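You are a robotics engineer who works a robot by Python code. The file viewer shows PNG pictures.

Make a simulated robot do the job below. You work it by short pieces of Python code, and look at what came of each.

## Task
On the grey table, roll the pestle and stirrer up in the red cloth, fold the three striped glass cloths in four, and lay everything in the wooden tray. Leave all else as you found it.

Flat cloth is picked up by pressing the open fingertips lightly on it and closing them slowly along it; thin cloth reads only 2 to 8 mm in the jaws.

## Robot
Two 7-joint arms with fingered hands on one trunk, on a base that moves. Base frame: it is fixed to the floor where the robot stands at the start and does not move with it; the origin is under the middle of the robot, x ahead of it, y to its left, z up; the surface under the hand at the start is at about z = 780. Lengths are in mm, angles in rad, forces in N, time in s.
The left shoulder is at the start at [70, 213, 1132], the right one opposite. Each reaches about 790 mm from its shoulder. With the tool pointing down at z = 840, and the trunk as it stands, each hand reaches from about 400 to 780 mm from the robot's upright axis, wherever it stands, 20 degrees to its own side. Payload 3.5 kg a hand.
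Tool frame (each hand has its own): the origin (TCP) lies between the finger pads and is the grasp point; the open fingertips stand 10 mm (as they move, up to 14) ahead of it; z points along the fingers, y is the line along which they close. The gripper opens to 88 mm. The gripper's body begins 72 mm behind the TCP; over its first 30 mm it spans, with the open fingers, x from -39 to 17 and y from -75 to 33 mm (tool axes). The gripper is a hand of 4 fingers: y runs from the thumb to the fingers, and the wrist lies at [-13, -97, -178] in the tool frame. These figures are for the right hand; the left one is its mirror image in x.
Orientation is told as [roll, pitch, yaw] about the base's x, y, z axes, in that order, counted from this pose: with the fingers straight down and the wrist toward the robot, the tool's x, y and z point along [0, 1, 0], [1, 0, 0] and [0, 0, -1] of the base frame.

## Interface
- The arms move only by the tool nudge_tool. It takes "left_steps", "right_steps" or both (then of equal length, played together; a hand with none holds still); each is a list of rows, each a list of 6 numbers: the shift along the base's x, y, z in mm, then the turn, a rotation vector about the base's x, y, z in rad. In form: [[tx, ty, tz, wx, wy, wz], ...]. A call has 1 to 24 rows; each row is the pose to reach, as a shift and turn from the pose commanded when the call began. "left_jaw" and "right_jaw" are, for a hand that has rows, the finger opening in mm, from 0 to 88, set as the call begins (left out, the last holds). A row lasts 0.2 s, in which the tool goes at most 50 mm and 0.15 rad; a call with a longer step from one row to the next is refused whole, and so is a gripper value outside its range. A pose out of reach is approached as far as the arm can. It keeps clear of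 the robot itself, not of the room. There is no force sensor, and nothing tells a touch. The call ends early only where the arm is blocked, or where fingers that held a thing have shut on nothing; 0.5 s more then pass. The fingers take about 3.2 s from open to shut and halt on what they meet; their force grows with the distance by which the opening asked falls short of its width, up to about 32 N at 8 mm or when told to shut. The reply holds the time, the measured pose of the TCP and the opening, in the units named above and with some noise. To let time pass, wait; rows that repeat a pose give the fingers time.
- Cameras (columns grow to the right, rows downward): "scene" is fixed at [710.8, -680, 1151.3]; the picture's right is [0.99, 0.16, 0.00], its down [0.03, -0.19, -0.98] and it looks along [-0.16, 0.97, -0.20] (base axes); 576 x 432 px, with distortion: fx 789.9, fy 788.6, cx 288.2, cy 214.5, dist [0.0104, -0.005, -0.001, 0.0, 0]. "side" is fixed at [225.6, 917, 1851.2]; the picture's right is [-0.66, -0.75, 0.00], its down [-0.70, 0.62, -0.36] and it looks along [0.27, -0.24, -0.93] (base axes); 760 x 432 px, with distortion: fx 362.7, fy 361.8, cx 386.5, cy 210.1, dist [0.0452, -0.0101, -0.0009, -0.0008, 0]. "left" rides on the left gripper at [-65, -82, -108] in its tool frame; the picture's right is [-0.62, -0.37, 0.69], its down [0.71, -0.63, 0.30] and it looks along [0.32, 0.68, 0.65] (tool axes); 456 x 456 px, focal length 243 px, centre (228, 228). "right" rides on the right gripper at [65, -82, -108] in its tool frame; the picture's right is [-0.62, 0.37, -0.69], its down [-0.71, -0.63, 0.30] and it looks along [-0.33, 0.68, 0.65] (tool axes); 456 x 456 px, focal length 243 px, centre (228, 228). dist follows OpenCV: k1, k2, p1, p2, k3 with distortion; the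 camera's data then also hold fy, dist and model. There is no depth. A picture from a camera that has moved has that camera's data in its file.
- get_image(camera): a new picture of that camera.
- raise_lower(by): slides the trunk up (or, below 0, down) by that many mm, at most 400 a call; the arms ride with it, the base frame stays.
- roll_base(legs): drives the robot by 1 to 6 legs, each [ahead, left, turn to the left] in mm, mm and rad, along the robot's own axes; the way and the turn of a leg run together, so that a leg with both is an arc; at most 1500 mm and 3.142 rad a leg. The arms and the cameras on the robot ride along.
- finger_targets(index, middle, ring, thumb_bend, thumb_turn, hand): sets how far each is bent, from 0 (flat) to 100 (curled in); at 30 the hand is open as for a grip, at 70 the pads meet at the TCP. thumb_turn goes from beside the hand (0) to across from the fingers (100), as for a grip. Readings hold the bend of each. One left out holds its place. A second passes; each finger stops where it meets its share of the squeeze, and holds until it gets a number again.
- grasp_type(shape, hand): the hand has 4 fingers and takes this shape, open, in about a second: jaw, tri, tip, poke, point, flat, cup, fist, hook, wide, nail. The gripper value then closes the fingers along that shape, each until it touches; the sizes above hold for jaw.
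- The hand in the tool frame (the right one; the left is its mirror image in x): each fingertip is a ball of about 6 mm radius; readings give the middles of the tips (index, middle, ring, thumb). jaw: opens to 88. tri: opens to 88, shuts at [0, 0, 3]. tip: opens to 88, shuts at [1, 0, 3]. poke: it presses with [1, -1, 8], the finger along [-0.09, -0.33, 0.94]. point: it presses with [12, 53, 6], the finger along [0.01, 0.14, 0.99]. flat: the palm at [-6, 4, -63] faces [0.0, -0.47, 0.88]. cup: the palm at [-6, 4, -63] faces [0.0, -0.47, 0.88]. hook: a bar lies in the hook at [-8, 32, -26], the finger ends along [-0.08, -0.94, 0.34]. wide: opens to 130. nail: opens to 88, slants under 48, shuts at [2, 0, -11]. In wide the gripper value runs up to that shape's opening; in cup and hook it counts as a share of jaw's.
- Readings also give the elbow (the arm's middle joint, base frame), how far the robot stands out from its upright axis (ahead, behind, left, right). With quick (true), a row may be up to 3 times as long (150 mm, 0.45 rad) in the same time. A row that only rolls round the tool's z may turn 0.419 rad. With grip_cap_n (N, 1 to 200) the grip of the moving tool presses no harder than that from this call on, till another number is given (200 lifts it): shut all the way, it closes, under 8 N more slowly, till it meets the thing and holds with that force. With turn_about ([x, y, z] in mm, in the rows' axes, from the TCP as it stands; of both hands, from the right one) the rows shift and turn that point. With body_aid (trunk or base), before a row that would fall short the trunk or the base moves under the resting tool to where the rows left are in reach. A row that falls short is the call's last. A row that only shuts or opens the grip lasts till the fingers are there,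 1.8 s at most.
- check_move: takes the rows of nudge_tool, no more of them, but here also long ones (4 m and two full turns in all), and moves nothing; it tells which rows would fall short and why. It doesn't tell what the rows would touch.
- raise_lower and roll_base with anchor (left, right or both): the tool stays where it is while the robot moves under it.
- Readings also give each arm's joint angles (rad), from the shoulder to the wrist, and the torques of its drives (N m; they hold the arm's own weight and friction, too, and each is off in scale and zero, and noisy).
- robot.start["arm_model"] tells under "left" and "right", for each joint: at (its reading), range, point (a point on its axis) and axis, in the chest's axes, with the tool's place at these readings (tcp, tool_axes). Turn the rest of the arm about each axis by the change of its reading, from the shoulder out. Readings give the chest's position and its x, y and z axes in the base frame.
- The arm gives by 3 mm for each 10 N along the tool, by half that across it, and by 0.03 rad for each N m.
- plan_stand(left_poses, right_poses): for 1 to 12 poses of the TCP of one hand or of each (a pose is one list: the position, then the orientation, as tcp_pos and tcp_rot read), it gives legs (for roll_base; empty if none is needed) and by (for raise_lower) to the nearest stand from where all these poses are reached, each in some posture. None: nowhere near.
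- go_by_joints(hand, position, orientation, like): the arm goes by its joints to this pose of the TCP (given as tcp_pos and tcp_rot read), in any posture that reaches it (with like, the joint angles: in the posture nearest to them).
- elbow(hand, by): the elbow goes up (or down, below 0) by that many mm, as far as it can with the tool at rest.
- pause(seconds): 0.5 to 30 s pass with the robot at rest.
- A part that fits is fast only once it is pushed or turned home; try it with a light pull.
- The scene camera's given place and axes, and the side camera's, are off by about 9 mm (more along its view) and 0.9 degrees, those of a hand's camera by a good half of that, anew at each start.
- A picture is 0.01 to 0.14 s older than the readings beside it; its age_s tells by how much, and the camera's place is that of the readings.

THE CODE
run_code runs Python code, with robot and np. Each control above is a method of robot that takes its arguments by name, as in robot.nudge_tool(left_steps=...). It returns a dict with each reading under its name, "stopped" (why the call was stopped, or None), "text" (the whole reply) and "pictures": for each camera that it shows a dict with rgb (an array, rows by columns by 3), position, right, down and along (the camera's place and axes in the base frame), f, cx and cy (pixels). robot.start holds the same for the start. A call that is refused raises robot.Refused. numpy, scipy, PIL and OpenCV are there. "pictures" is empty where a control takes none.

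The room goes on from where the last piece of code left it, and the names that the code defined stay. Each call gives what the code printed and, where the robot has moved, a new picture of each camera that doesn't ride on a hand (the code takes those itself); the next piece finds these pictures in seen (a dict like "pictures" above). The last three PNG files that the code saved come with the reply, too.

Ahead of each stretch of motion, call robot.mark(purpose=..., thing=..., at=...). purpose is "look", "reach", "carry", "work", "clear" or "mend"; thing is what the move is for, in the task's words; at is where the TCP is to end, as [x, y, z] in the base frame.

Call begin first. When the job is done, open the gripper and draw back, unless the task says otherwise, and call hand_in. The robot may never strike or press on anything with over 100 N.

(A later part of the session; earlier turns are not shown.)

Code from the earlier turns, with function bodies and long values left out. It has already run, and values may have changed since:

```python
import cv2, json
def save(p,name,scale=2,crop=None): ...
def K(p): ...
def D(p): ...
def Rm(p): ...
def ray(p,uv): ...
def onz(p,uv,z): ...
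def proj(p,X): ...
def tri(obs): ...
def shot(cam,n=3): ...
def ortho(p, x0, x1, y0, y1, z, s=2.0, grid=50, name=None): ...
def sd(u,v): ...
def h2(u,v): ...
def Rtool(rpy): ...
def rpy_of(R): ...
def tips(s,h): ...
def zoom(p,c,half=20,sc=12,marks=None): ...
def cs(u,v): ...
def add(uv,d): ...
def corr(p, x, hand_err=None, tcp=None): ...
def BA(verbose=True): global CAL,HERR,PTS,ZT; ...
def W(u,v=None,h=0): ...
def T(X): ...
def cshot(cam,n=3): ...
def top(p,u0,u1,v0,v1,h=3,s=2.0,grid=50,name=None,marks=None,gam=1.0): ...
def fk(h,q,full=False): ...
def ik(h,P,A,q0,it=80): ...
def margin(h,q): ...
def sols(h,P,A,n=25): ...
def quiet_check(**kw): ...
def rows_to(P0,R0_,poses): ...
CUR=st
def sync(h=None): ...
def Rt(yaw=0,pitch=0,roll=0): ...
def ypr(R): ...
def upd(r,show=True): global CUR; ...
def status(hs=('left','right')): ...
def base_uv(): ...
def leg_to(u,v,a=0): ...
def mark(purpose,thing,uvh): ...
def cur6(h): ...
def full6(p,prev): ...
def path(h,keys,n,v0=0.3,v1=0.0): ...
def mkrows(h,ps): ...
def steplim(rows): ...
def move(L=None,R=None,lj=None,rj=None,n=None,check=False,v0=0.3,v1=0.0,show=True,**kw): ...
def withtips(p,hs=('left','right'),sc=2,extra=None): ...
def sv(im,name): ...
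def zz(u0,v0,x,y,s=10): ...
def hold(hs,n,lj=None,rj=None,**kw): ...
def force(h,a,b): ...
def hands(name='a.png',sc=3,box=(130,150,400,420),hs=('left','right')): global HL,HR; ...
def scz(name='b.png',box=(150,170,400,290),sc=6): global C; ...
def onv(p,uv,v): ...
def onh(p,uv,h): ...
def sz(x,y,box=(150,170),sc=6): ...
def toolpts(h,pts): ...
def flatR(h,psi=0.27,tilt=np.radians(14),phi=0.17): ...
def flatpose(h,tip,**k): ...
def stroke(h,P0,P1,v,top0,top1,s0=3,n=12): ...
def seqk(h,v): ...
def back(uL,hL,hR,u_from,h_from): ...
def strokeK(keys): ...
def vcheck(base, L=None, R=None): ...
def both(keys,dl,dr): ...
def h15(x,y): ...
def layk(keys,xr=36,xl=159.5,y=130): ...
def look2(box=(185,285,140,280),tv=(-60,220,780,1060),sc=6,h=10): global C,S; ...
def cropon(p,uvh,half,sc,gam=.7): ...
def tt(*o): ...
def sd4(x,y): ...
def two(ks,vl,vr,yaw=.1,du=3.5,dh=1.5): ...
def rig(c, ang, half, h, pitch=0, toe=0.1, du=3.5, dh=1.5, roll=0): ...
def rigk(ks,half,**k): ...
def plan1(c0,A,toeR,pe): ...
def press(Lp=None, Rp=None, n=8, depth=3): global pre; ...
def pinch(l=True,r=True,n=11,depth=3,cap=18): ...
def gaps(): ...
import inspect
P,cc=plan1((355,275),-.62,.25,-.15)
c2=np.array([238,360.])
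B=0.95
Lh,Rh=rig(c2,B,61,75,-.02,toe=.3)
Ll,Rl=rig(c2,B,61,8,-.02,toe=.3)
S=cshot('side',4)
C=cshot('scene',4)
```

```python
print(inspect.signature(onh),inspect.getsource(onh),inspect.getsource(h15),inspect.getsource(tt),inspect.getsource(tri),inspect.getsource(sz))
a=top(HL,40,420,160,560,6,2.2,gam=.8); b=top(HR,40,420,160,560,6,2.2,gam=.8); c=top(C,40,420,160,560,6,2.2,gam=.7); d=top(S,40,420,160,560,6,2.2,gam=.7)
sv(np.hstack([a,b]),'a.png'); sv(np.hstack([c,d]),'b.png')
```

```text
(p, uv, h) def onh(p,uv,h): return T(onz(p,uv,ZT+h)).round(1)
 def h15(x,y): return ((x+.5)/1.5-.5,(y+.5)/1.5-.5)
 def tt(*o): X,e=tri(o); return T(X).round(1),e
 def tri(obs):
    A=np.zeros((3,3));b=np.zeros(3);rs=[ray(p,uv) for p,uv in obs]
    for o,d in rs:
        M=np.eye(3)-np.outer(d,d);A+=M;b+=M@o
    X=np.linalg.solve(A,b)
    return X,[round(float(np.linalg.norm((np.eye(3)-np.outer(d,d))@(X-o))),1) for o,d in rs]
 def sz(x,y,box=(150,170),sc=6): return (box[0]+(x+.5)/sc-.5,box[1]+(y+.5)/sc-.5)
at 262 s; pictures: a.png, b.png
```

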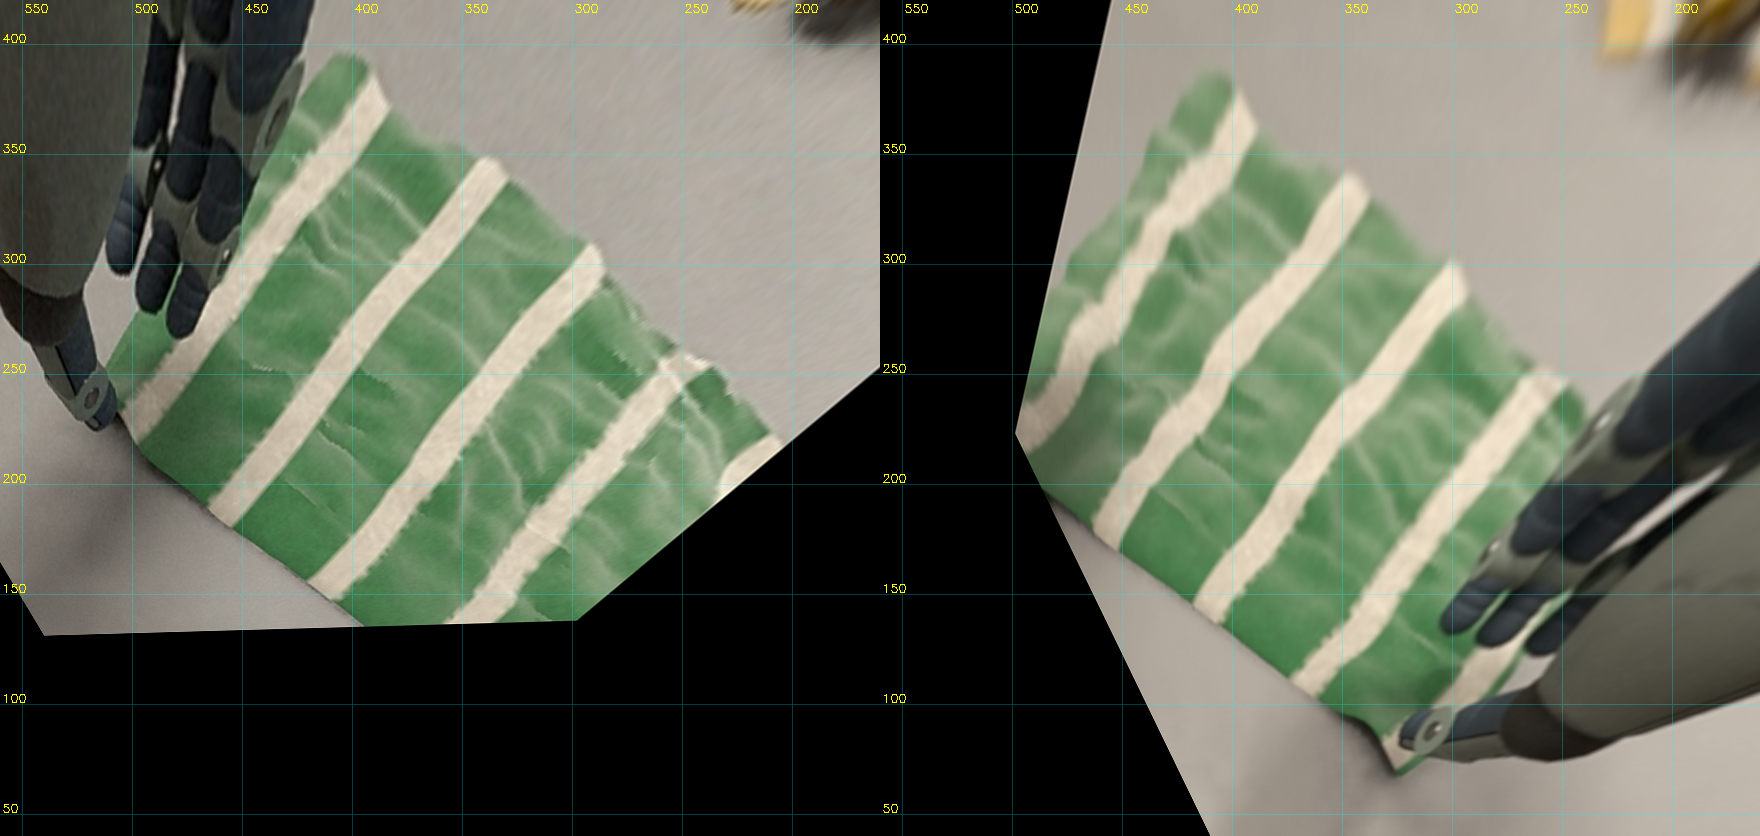

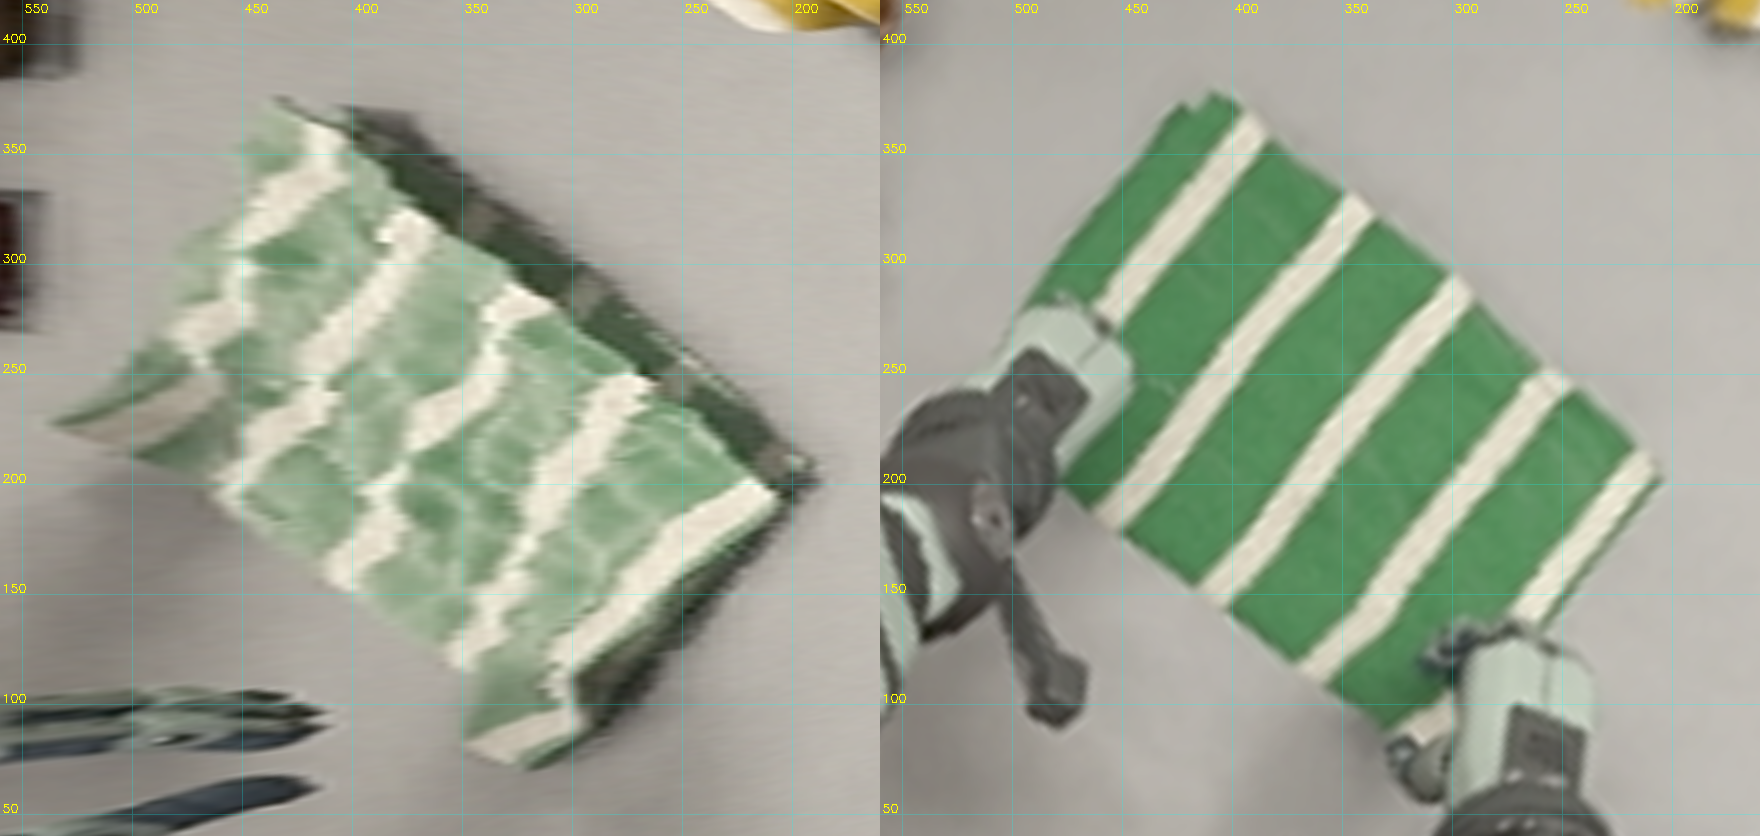

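```python
c2=np.array([220.7,363.3]); B=0.90
Lm,Rm=rig((188,392),0.14,88,72,-.08,toe=.25)
Lh,Rh=rig(c2,B,61,42,-.02,toe=.3)
Ll,Rl=rig(c2,B,61,8,-.02,toe=.3)
move([(8,Lm),(17,Lh)],[(8,Rm),(17,Rh)],check=True)
mark('reach','green striped glass cloth',Rl)
move([(8,Lm),(17,Lh)],[(8,Rm),(17,Rh)],lj=60,rj=66)
S=cshot('side',4);C=cshot('scene',4); hands(sc=1.5,box=(0,0,456,456))
tl=T(tips(CUR,'left')); tr=T(tips(CUR,'right')); print(tl.round(1),tr.round(1))
a=top(HL,40,420,160,560,6,2.2,gam=.8,marks=list(tl)+[T(CUR['left_tcp_pos'])]); b=top(HR,40,420,160,560,6,2.2,gam=.8,marks=list(tr)+[T(CUR['right_tcp_pos'])])
sv(np.hstack([a,b]),'b.png')
```

```text
[(np.float64(12.9), np.float64(0.105)), (np.float64(17.8), np.float64(0.12))] every row is in reach
t266.5 L uvh [176.9 401.7  43.4] err [ 0.5  0.5 -0.1] ypr [ 0.6  -0.02  0.  ] open 58.8 q [ 1.78 -0.26  0.86  1.53  1.3   0.23  0.83] tiph [41.  41.2 44.3 40.4]
t266.5 R uvh [264.7 325.4  40.6] err [-0.3  0.   0.1] ypr [ 1.2  -0.02  0.01] open 64.4 q [ 1.81  0.14  0.34  1.25 -0.3  -0.35 -1.15] tiph [39.  38.5 41.5 37.8]
Traceback (most recent call last):
  File "code83", line 8, in <module>
    S=cshot('side',4);C=cshot('scene',4); hands(sc=1.5,box=(0,0,456,456))
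  File "code6", line 10, in cshot
    p=shot(cam,n); q=corr(p,CAL[cam]); q['raw']=p; return q
                     ~~~~^^^^^^^^^^^^
  File "code5", line 8, in corr
    q=dict(p); R=Rm(p)
                 ~~^^^
TypeError: 'tuple' object is not callable
at 266 s; pictures: scene, side
```

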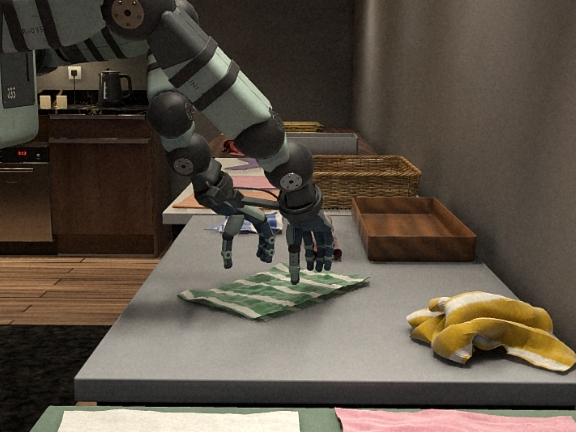

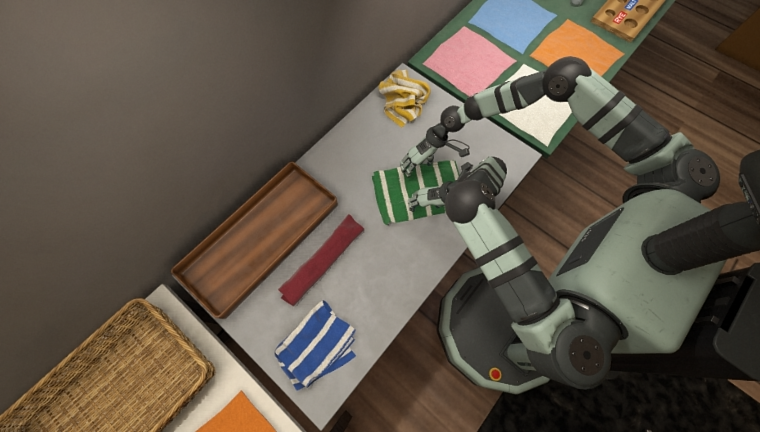

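```python
import linecache
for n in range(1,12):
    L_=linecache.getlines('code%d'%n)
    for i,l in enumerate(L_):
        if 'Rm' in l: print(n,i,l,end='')
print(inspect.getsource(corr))
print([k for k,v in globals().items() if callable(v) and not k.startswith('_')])
```

```text
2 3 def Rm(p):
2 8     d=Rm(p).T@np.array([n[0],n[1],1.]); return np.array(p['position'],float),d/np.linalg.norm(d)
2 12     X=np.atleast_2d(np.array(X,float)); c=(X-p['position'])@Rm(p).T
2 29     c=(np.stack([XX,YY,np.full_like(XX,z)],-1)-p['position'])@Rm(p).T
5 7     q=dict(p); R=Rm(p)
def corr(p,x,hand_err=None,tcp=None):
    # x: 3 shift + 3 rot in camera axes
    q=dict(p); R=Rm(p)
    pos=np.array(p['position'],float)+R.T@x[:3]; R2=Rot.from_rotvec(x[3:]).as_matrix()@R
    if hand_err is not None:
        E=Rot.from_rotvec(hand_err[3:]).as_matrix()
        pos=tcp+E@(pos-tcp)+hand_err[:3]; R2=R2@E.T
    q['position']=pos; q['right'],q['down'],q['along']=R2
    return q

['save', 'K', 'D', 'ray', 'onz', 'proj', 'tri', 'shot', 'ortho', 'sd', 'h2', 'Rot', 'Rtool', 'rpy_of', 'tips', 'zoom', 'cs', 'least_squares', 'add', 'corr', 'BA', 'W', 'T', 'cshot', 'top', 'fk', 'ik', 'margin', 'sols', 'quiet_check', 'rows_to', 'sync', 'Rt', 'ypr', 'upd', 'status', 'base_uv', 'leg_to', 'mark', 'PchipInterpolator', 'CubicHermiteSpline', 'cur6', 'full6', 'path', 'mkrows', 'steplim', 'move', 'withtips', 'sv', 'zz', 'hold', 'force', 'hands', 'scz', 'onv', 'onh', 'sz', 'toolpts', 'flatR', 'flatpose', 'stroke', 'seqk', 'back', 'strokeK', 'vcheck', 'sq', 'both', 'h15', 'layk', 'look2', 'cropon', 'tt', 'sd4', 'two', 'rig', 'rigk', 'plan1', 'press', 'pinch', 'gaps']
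at 266 s; pictures: none, as the robot has not moved
```

```python
src=''.join(linecache.getlines('code2')[3:5]); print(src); exec(src)
S=cshot('side',4);C=cshot('scene',4); hands(sc=1.5,box=(0,0,456,456))
tl=T(tips(CUR,'left')); tr=T(tips(CUR,'right')); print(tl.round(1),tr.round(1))
a=top(HL,40,420,160,560,6,2.2,gam=.8,marks=list(tl)+[T(CUR['left_tcp_pos'])]); b=top(HR,40,420,160,560,6,2.2,gam=.8,marks=list(tr)+[T(CUR['right_tcp_pos'])])
sv(np.hstack([a,b]),'b.png')
top(S,40,420,160,560,6,2.2,gam=.7,marks=list(tl)+list(tr),name='c.png')
```

```text
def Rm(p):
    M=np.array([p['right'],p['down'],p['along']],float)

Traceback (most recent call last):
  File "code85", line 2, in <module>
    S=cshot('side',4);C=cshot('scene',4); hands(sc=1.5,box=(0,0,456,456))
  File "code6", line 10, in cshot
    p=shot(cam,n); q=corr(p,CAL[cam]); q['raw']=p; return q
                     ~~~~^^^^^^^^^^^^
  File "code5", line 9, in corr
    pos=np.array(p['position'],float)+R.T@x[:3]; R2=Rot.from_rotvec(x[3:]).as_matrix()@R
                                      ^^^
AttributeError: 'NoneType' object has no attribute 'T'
at 266 s; pictures: none, as the robot has not moved
```

```python
src=''.join(linecache.getlines('code2')[3:6]); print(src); exec(src)
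S=cshot('side',4);C=cshot('scene',4); hands(sc=1.5,box=(0,0,456,456))
tl=T(tips(CUR,'left')); tr=T(tips(CUR,'right')); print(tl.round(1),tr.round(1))
a=top(HL,40,420,160,560,6,2.2,gam=.8,marks=list(tl)+[T(CUR['left_tcp_pos'])]); b=top(HR,40,420,160,560,6,2.2,gam=.8,marks=list(tr)+[T(CUR['right_tcp_pos'])])
sv(np.hstack([a,b]),'b.png')
top(S,40,420,160,560,6,2.2,gam=.7,marks=list(tl)+list(tr),name='c.png')
```

```text
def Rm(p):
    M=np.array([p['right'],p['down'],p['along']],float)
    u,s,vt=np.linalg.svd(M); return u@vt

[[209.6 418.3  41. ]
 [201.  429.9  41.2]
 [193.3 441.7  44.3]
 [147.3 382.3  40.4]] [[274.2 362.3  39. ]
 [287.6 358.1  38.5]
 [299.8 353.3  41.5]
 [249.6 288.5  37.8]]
at 266 s; pictures: a.png, b.png, c.png
```

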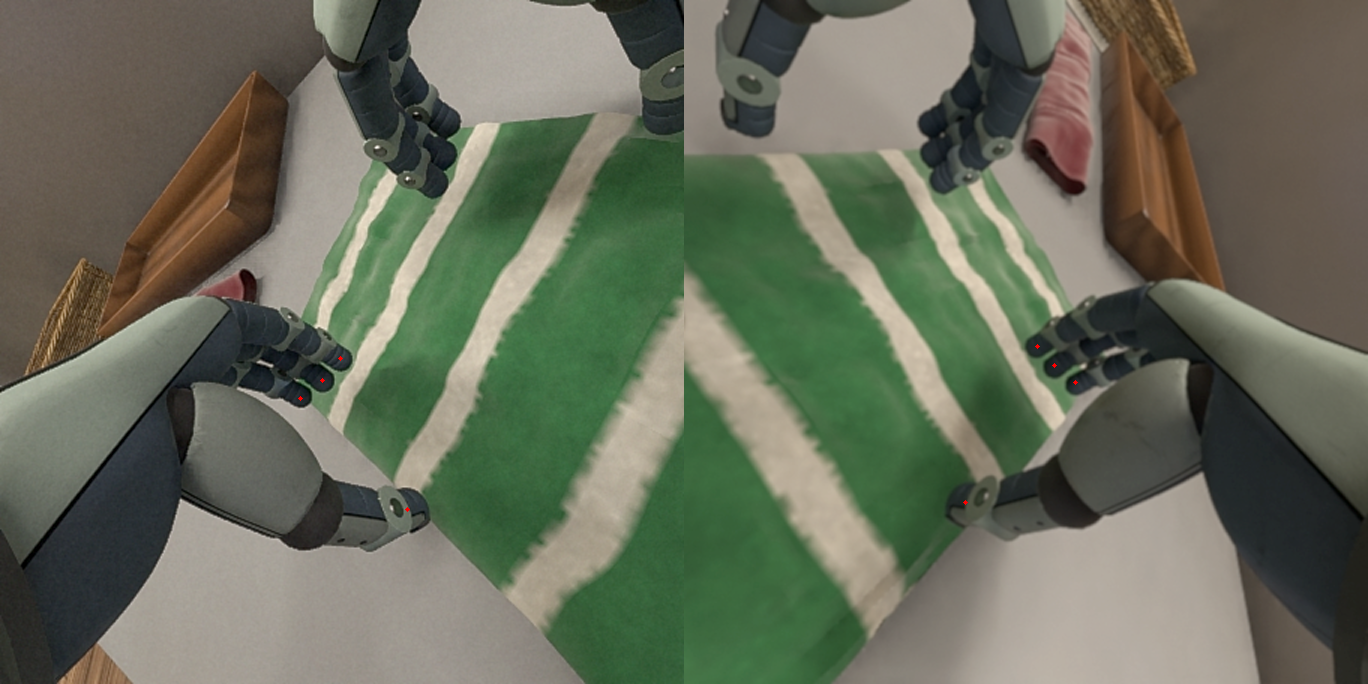

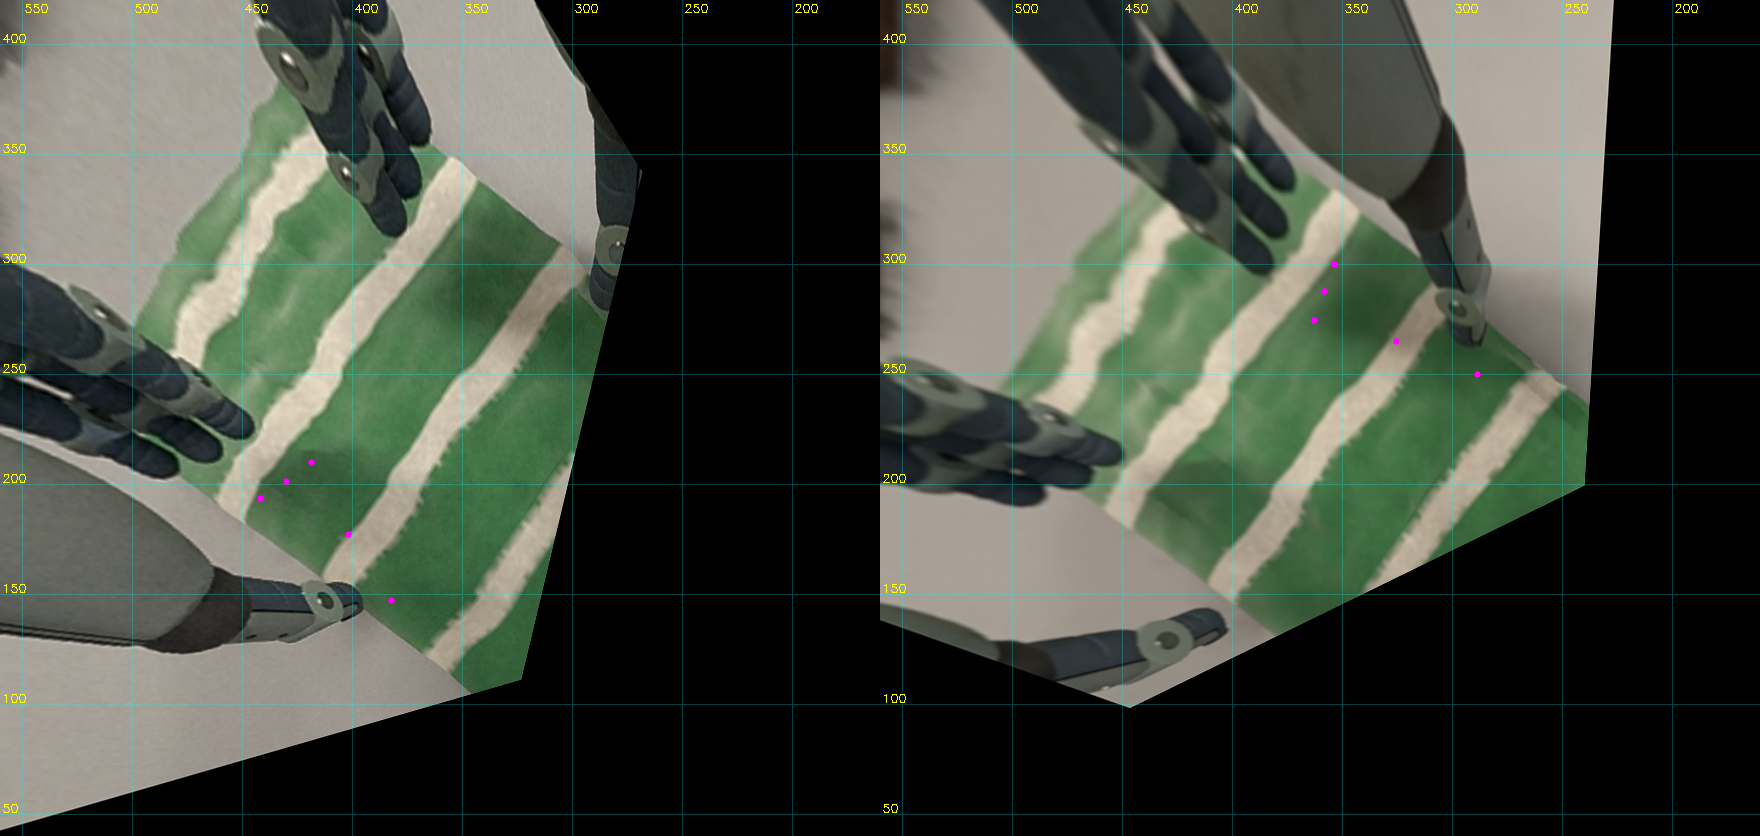

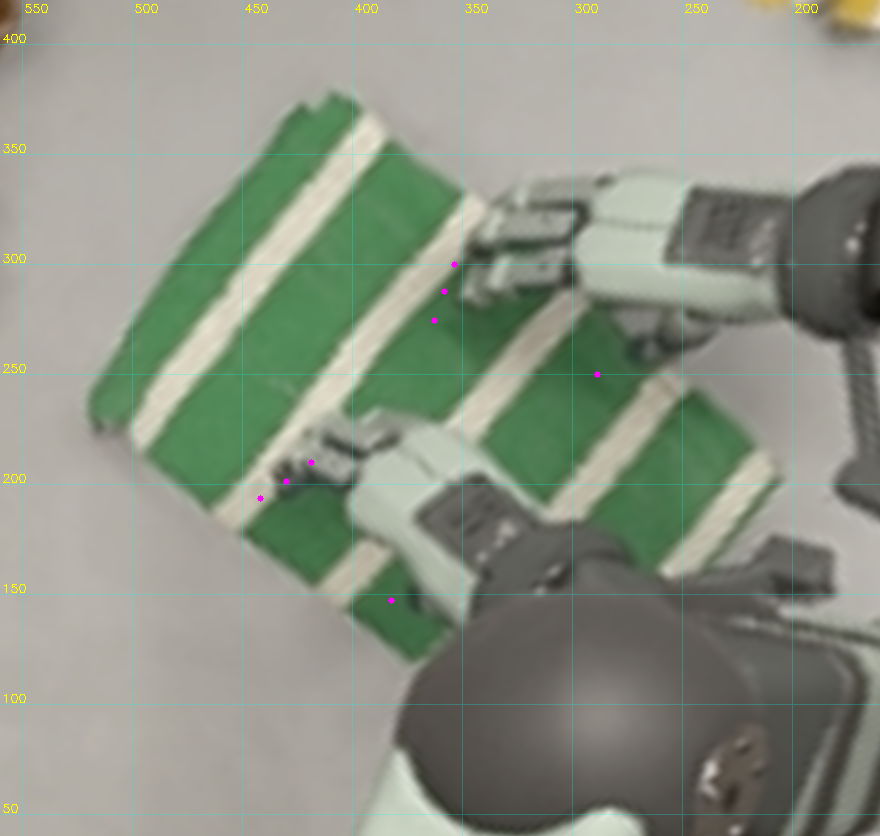

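```python
sync(); pre=CUR
Lp=(176.6,402,9.0,.6,-.02,0); Rp=(264,327.5,7.0,1.2,-.02,0)
move([(6,Lp)],[(6,Rp)])
for h in('left','right'): print(h,force(h,pre,CUR)[0],CUR[h+'_fingertips'])
look2(box=(200,340,150,400),tv=(60,400,180,560),sc=4)
```

```text
t267.9 L uvh [176.8 401.4  12.4] err [ 0.2 -0.6  3.4] ypr [ 0.6  -0.03 -0.  ] open 58.8 q [ 1.7  -0.29  0.8   1.46  1.26  0.26  0.83] tiph [10.2 10.3 13.4  9.1]
t267.9 R uvh [264.3 327.2   9.4] err [ 0.3 -0.3  2.4] ypr [ 1.21 -0.02 -0.  ] open 64.1 q [ 1.71  0.12  0.33  1.16 -0.31 -0.35 -1.17] tiph [ 7.4  7.1 10.1  6.9]
left [ 0.9 -0.1  8. ] [[-4.8, 36.3, 3.2], [9.6, 35.8, 3.0], [23.7, 36.1, -0.1], [0.7, -35.5, 2.3]]
right [0.5 0.6 2.9] [[4.6, 37.8, 2.6], [-9.4, 38.7, 3.0], [-22.5, 38.8, 0.0], [0.5, -39.9, 1.8]]
at 268 s; pictures: scene, side, a.png, b.png
```

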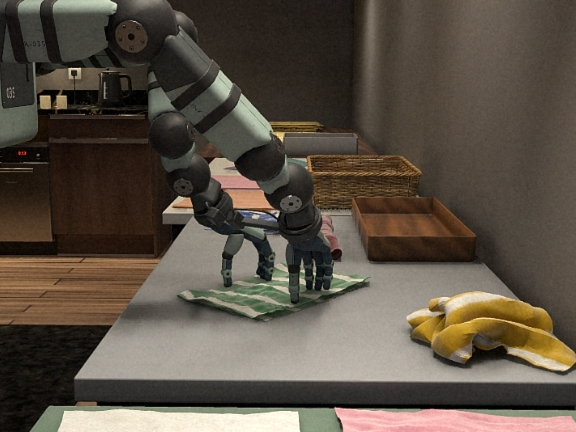

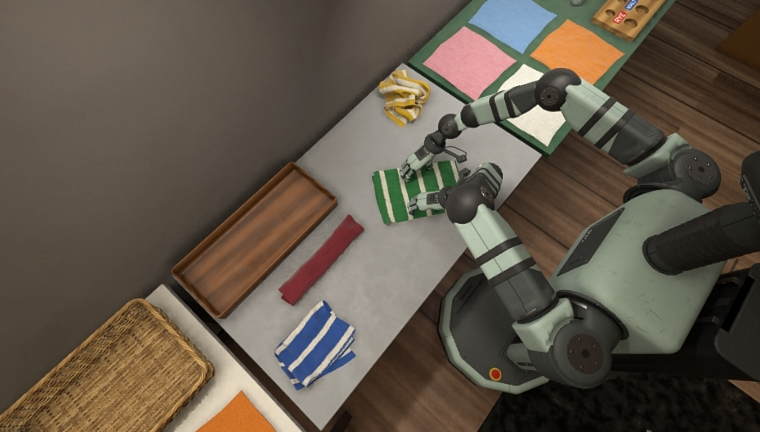

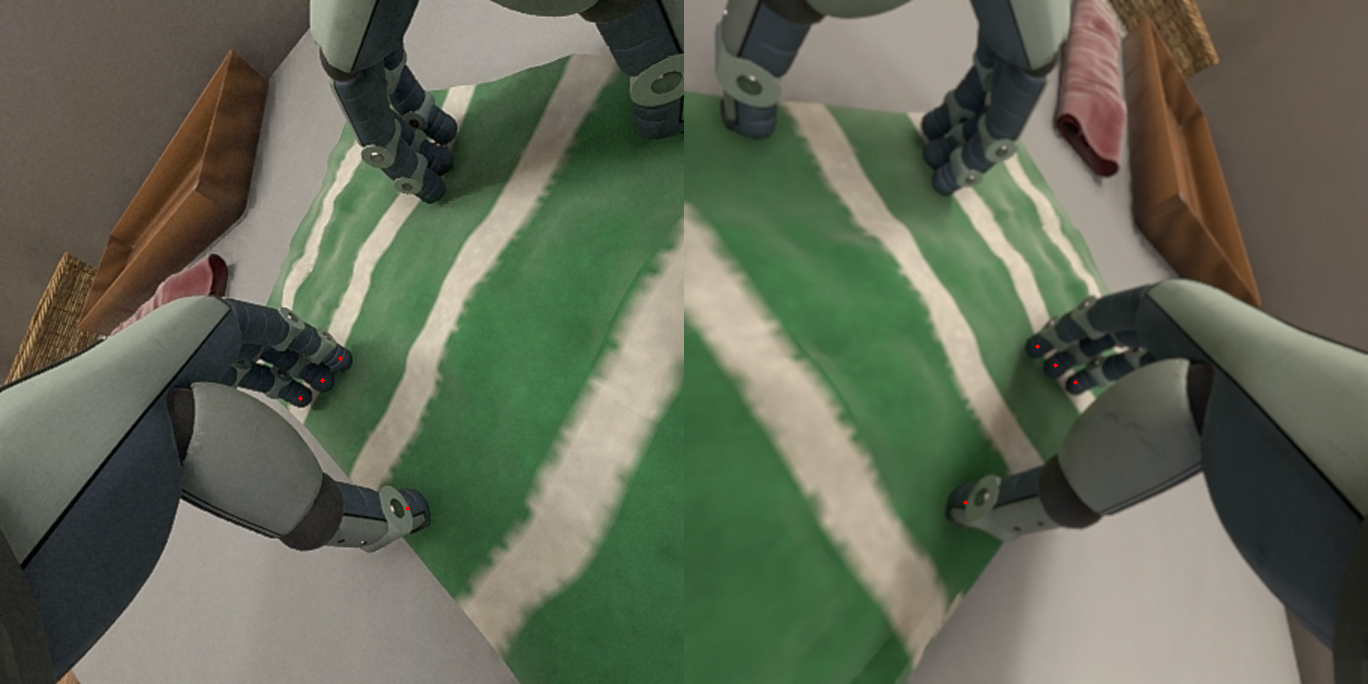

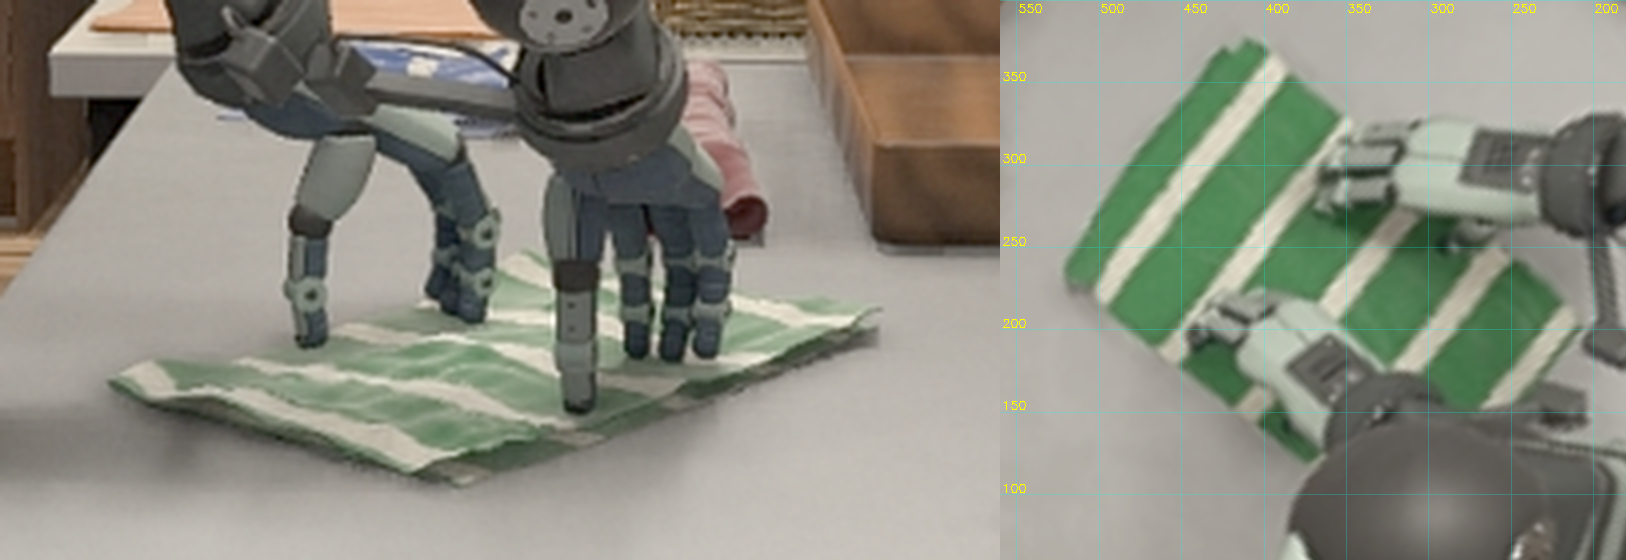

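```python
mark('work','green striped glass cloth',(220,363,10))
pinch(n=14,depth=3.3)
look2(box=(200,340,150,400),tv=(60,400,180,560),sc=4)
```

```text
t273.8 L uvh [176.3 401.2  13.3] err [-0.3 -0.8  4.2] ypr [ 0.6  -0.03 -0.  ] open 0.0 q [ 1.7  -0.29  0.8   1.46  1.26  0.26  0.82] tiph [ 9.9 10.1 13.2 10.3]
t273.8 R uvh [264.5 327.7  10.1] err [0.5 0.2 4. ] ypr [ 1.21 -0.02 -0.  ] open 0.0 q [ 1.71  0.12  0.33  1.16 -0.31 -0.35 -1.17] tiph [7.2 7.  9.5 7.1]
left [[-6.3, 2.6, 3.5], [7.3, 1.7, 3.2], [23.0, 0.2, 0.1], [-0.9, -10.1, 2.8]] gap [13.8 14.4]
right [[5.5, -1.1, 2.9], [-10.7, 0.0, 3.1], [-22.9, -1.1, 0.6], [-0.7, -13.0, 2.8]] gap [13.4 16.4]
at 274 s; pictures: scene, side, a.png, b.png
```

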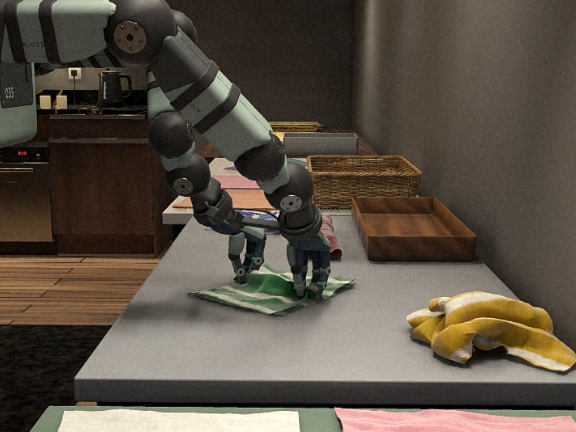

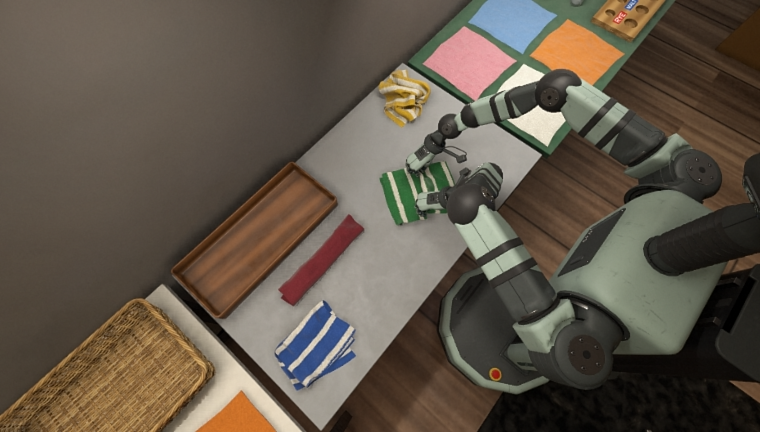

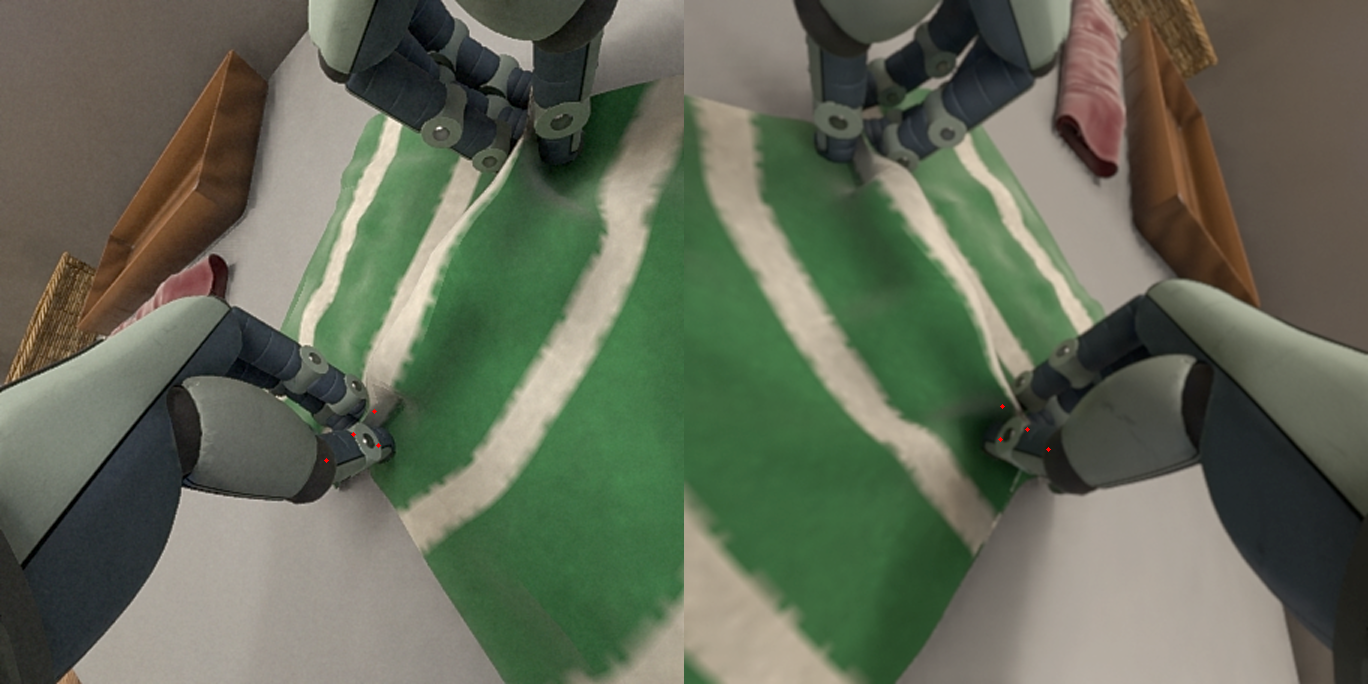

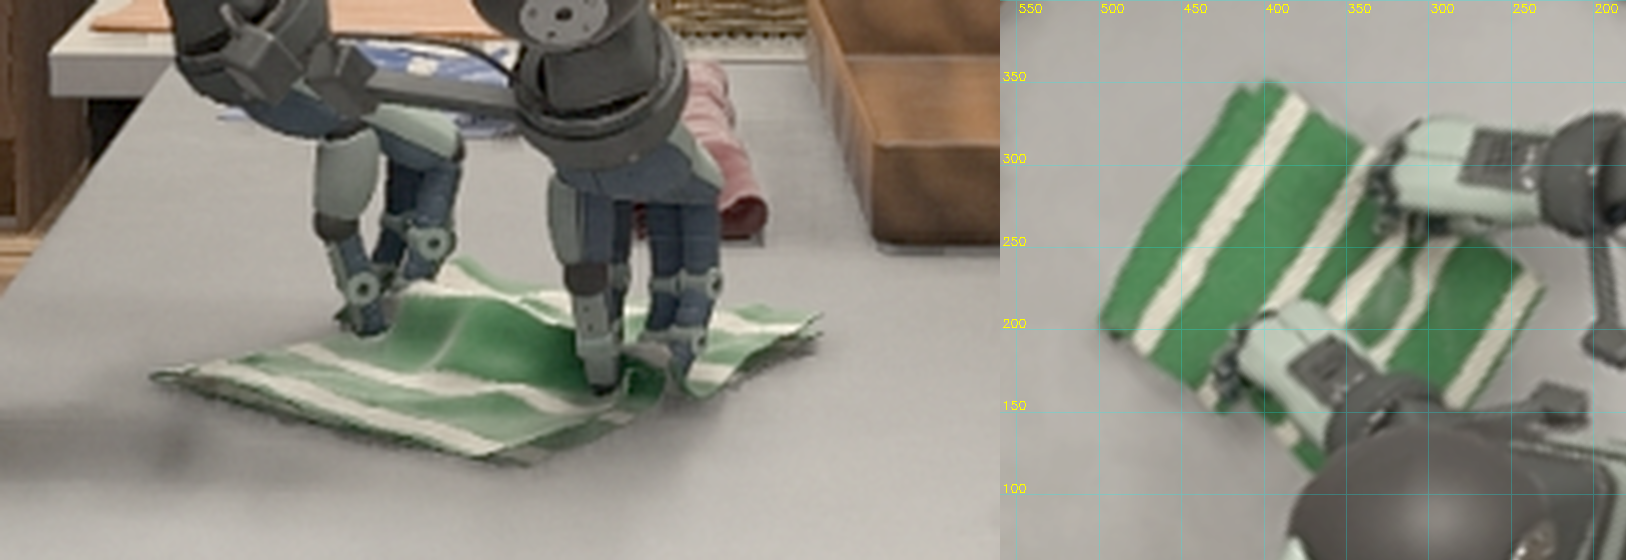

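```python
move([(6,(None,None,56.5))],[(6,(None,None,53.5))]); gaps()
look2(box=(200,340,150,400),tv=(60,400,180,560),sc=5)
```

```text
t275.5 L uvh [176.9 402.   56.1] err [ 0.3  0.  -0.4] ypr [ 0.6  -0.02  0.  ] open 0.0 q [ 1.82 -0.25  0.88  1.56  1.31  0.2   0.84] tiph [52.7 52.2 56.  53.1]
t275.5 R uvh [264.7 327.3  53.1] err [ 0.7 -0.2 -0.4] ypr [ 1.21 -0.02  0.  ] open 0.0 q [ 1.85  0.13  0.32  1.28 -0.3  -0.36 -1.14] tiph [50.2 50.  53.  50.1]
left [[-6.3, 2.6, 3.5], [6.3, 1.9, 3.9], [23.0, 0.2, 0.1], [-0.9, -10.1, 2.8]] gap [13.8 14. ]
right [[5.5, -1.1, 2.9], [-10.7, 0.0, 3.1], [-23.7, -0.8, 0.0], [-0.7, -13.0, 2.8]] gap [13.4 16.4]
at 276 s; pictures: scene, side, a.png
```

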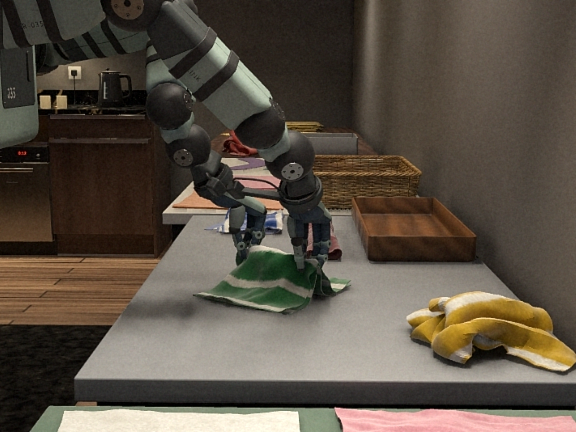

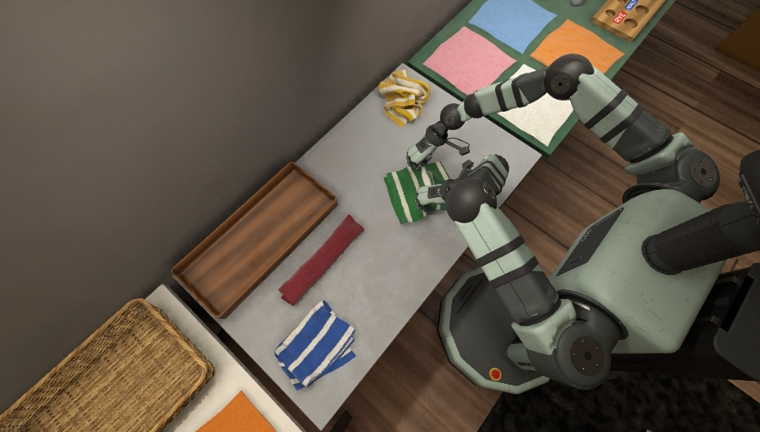

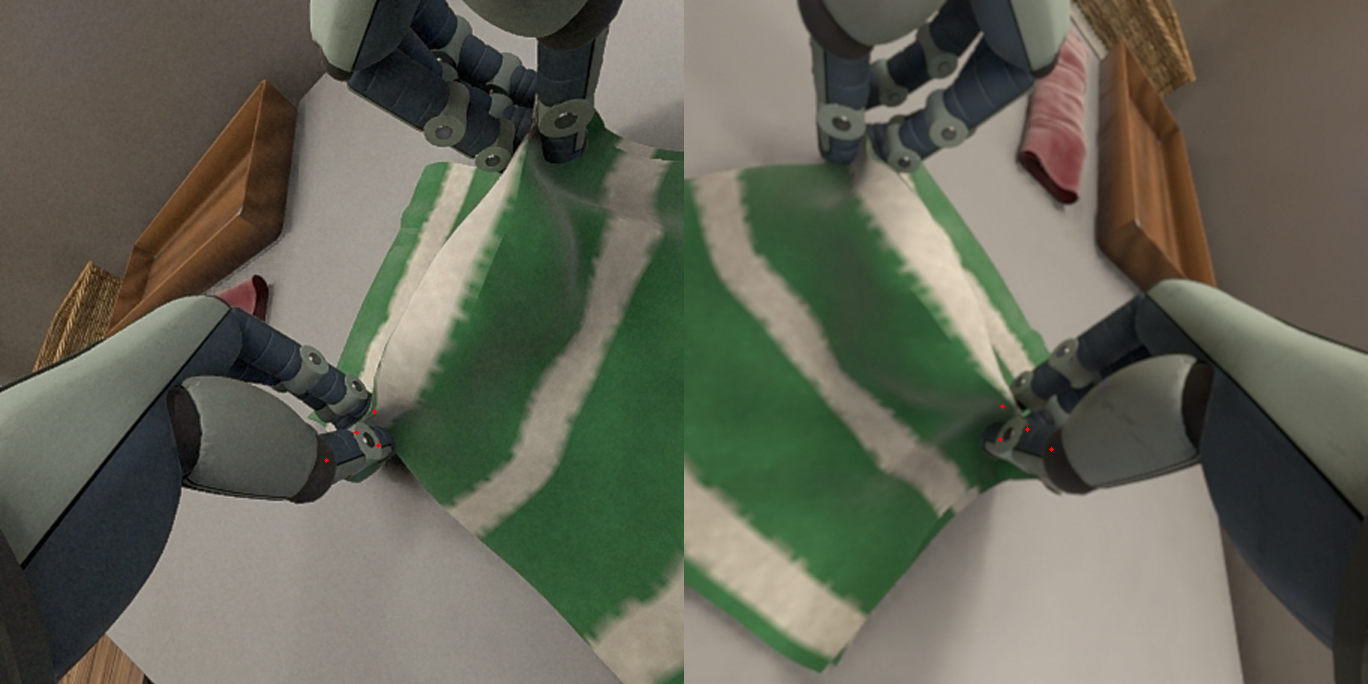

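```python
C=cshot('scene',8)
sv(cv2.resize((255*(C['rgb'][220:330,180:370]/255.)**0.55).astype(np.uint8),None,fx=8,fy=8,interpolation=cv2.INTER_LANCZOS4),'b.png')
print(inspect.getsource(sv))
# how blue was laid
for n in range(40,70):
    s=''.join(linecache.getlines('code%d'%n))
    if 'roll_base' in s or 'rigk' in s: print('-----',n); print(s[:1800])
```

```text
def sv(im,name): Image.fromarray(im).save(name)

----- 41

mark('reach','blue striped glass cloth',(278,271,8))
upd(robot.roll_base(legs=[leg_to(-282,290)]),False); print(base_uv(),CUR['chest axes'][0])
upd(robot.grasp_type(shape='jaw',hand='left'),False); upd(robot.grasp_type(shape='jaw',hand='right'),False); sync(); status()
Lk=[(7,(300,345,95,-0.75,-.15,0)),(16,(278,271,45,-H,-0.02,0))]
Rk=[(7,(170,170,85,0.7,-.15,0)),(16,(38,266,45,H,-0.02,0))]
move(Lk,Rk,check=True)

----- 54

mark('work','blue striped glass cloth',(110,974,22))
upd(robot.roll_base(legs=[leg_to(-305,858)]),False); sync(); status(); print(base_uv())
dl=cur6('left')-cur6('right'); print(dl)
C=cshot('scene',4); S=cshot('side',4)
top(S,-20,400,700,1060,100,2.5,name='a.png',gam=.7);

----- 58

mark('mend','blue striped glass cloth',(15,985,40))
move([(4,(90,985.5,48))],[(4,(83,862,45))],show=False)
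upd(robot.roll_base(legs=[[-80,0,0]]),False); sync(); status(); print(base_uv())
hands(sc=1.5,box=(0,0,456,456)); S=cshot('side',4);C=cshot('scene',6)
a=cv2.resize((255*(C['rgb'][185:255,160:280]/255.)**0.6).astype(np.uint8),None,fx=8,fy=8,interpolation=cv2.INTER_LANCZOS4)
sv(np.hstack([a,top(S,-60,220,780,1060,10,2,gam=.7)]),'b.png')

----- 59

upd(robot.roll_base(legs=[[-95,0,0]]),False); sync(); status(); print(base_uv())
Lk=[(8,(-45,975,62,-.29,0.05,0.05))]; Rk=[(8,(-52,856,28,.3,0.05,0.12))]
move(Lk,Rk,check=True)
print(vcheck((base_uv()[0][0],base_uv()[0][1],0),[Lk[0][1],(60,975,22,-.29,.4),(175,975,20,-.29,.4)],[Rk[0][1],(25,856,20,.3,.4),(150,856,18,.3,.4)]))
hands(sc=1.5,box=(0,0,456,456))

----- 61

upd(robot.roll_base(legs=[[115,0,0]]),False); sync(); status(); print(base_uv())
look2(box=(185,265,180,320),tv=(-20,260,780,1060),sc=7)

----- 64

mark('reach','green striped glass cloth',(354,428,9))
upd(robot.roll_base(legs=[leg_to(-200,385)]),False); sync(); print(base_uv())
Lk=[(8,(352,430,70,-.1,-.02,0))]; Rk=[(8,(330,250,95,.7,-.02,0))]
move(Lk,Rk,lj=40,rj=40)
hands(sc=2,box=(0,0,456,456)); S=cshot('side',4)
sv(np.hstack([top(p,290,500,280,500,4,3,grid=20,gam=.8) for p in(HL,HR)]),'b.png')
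at 276 s; pictures: b.png
```

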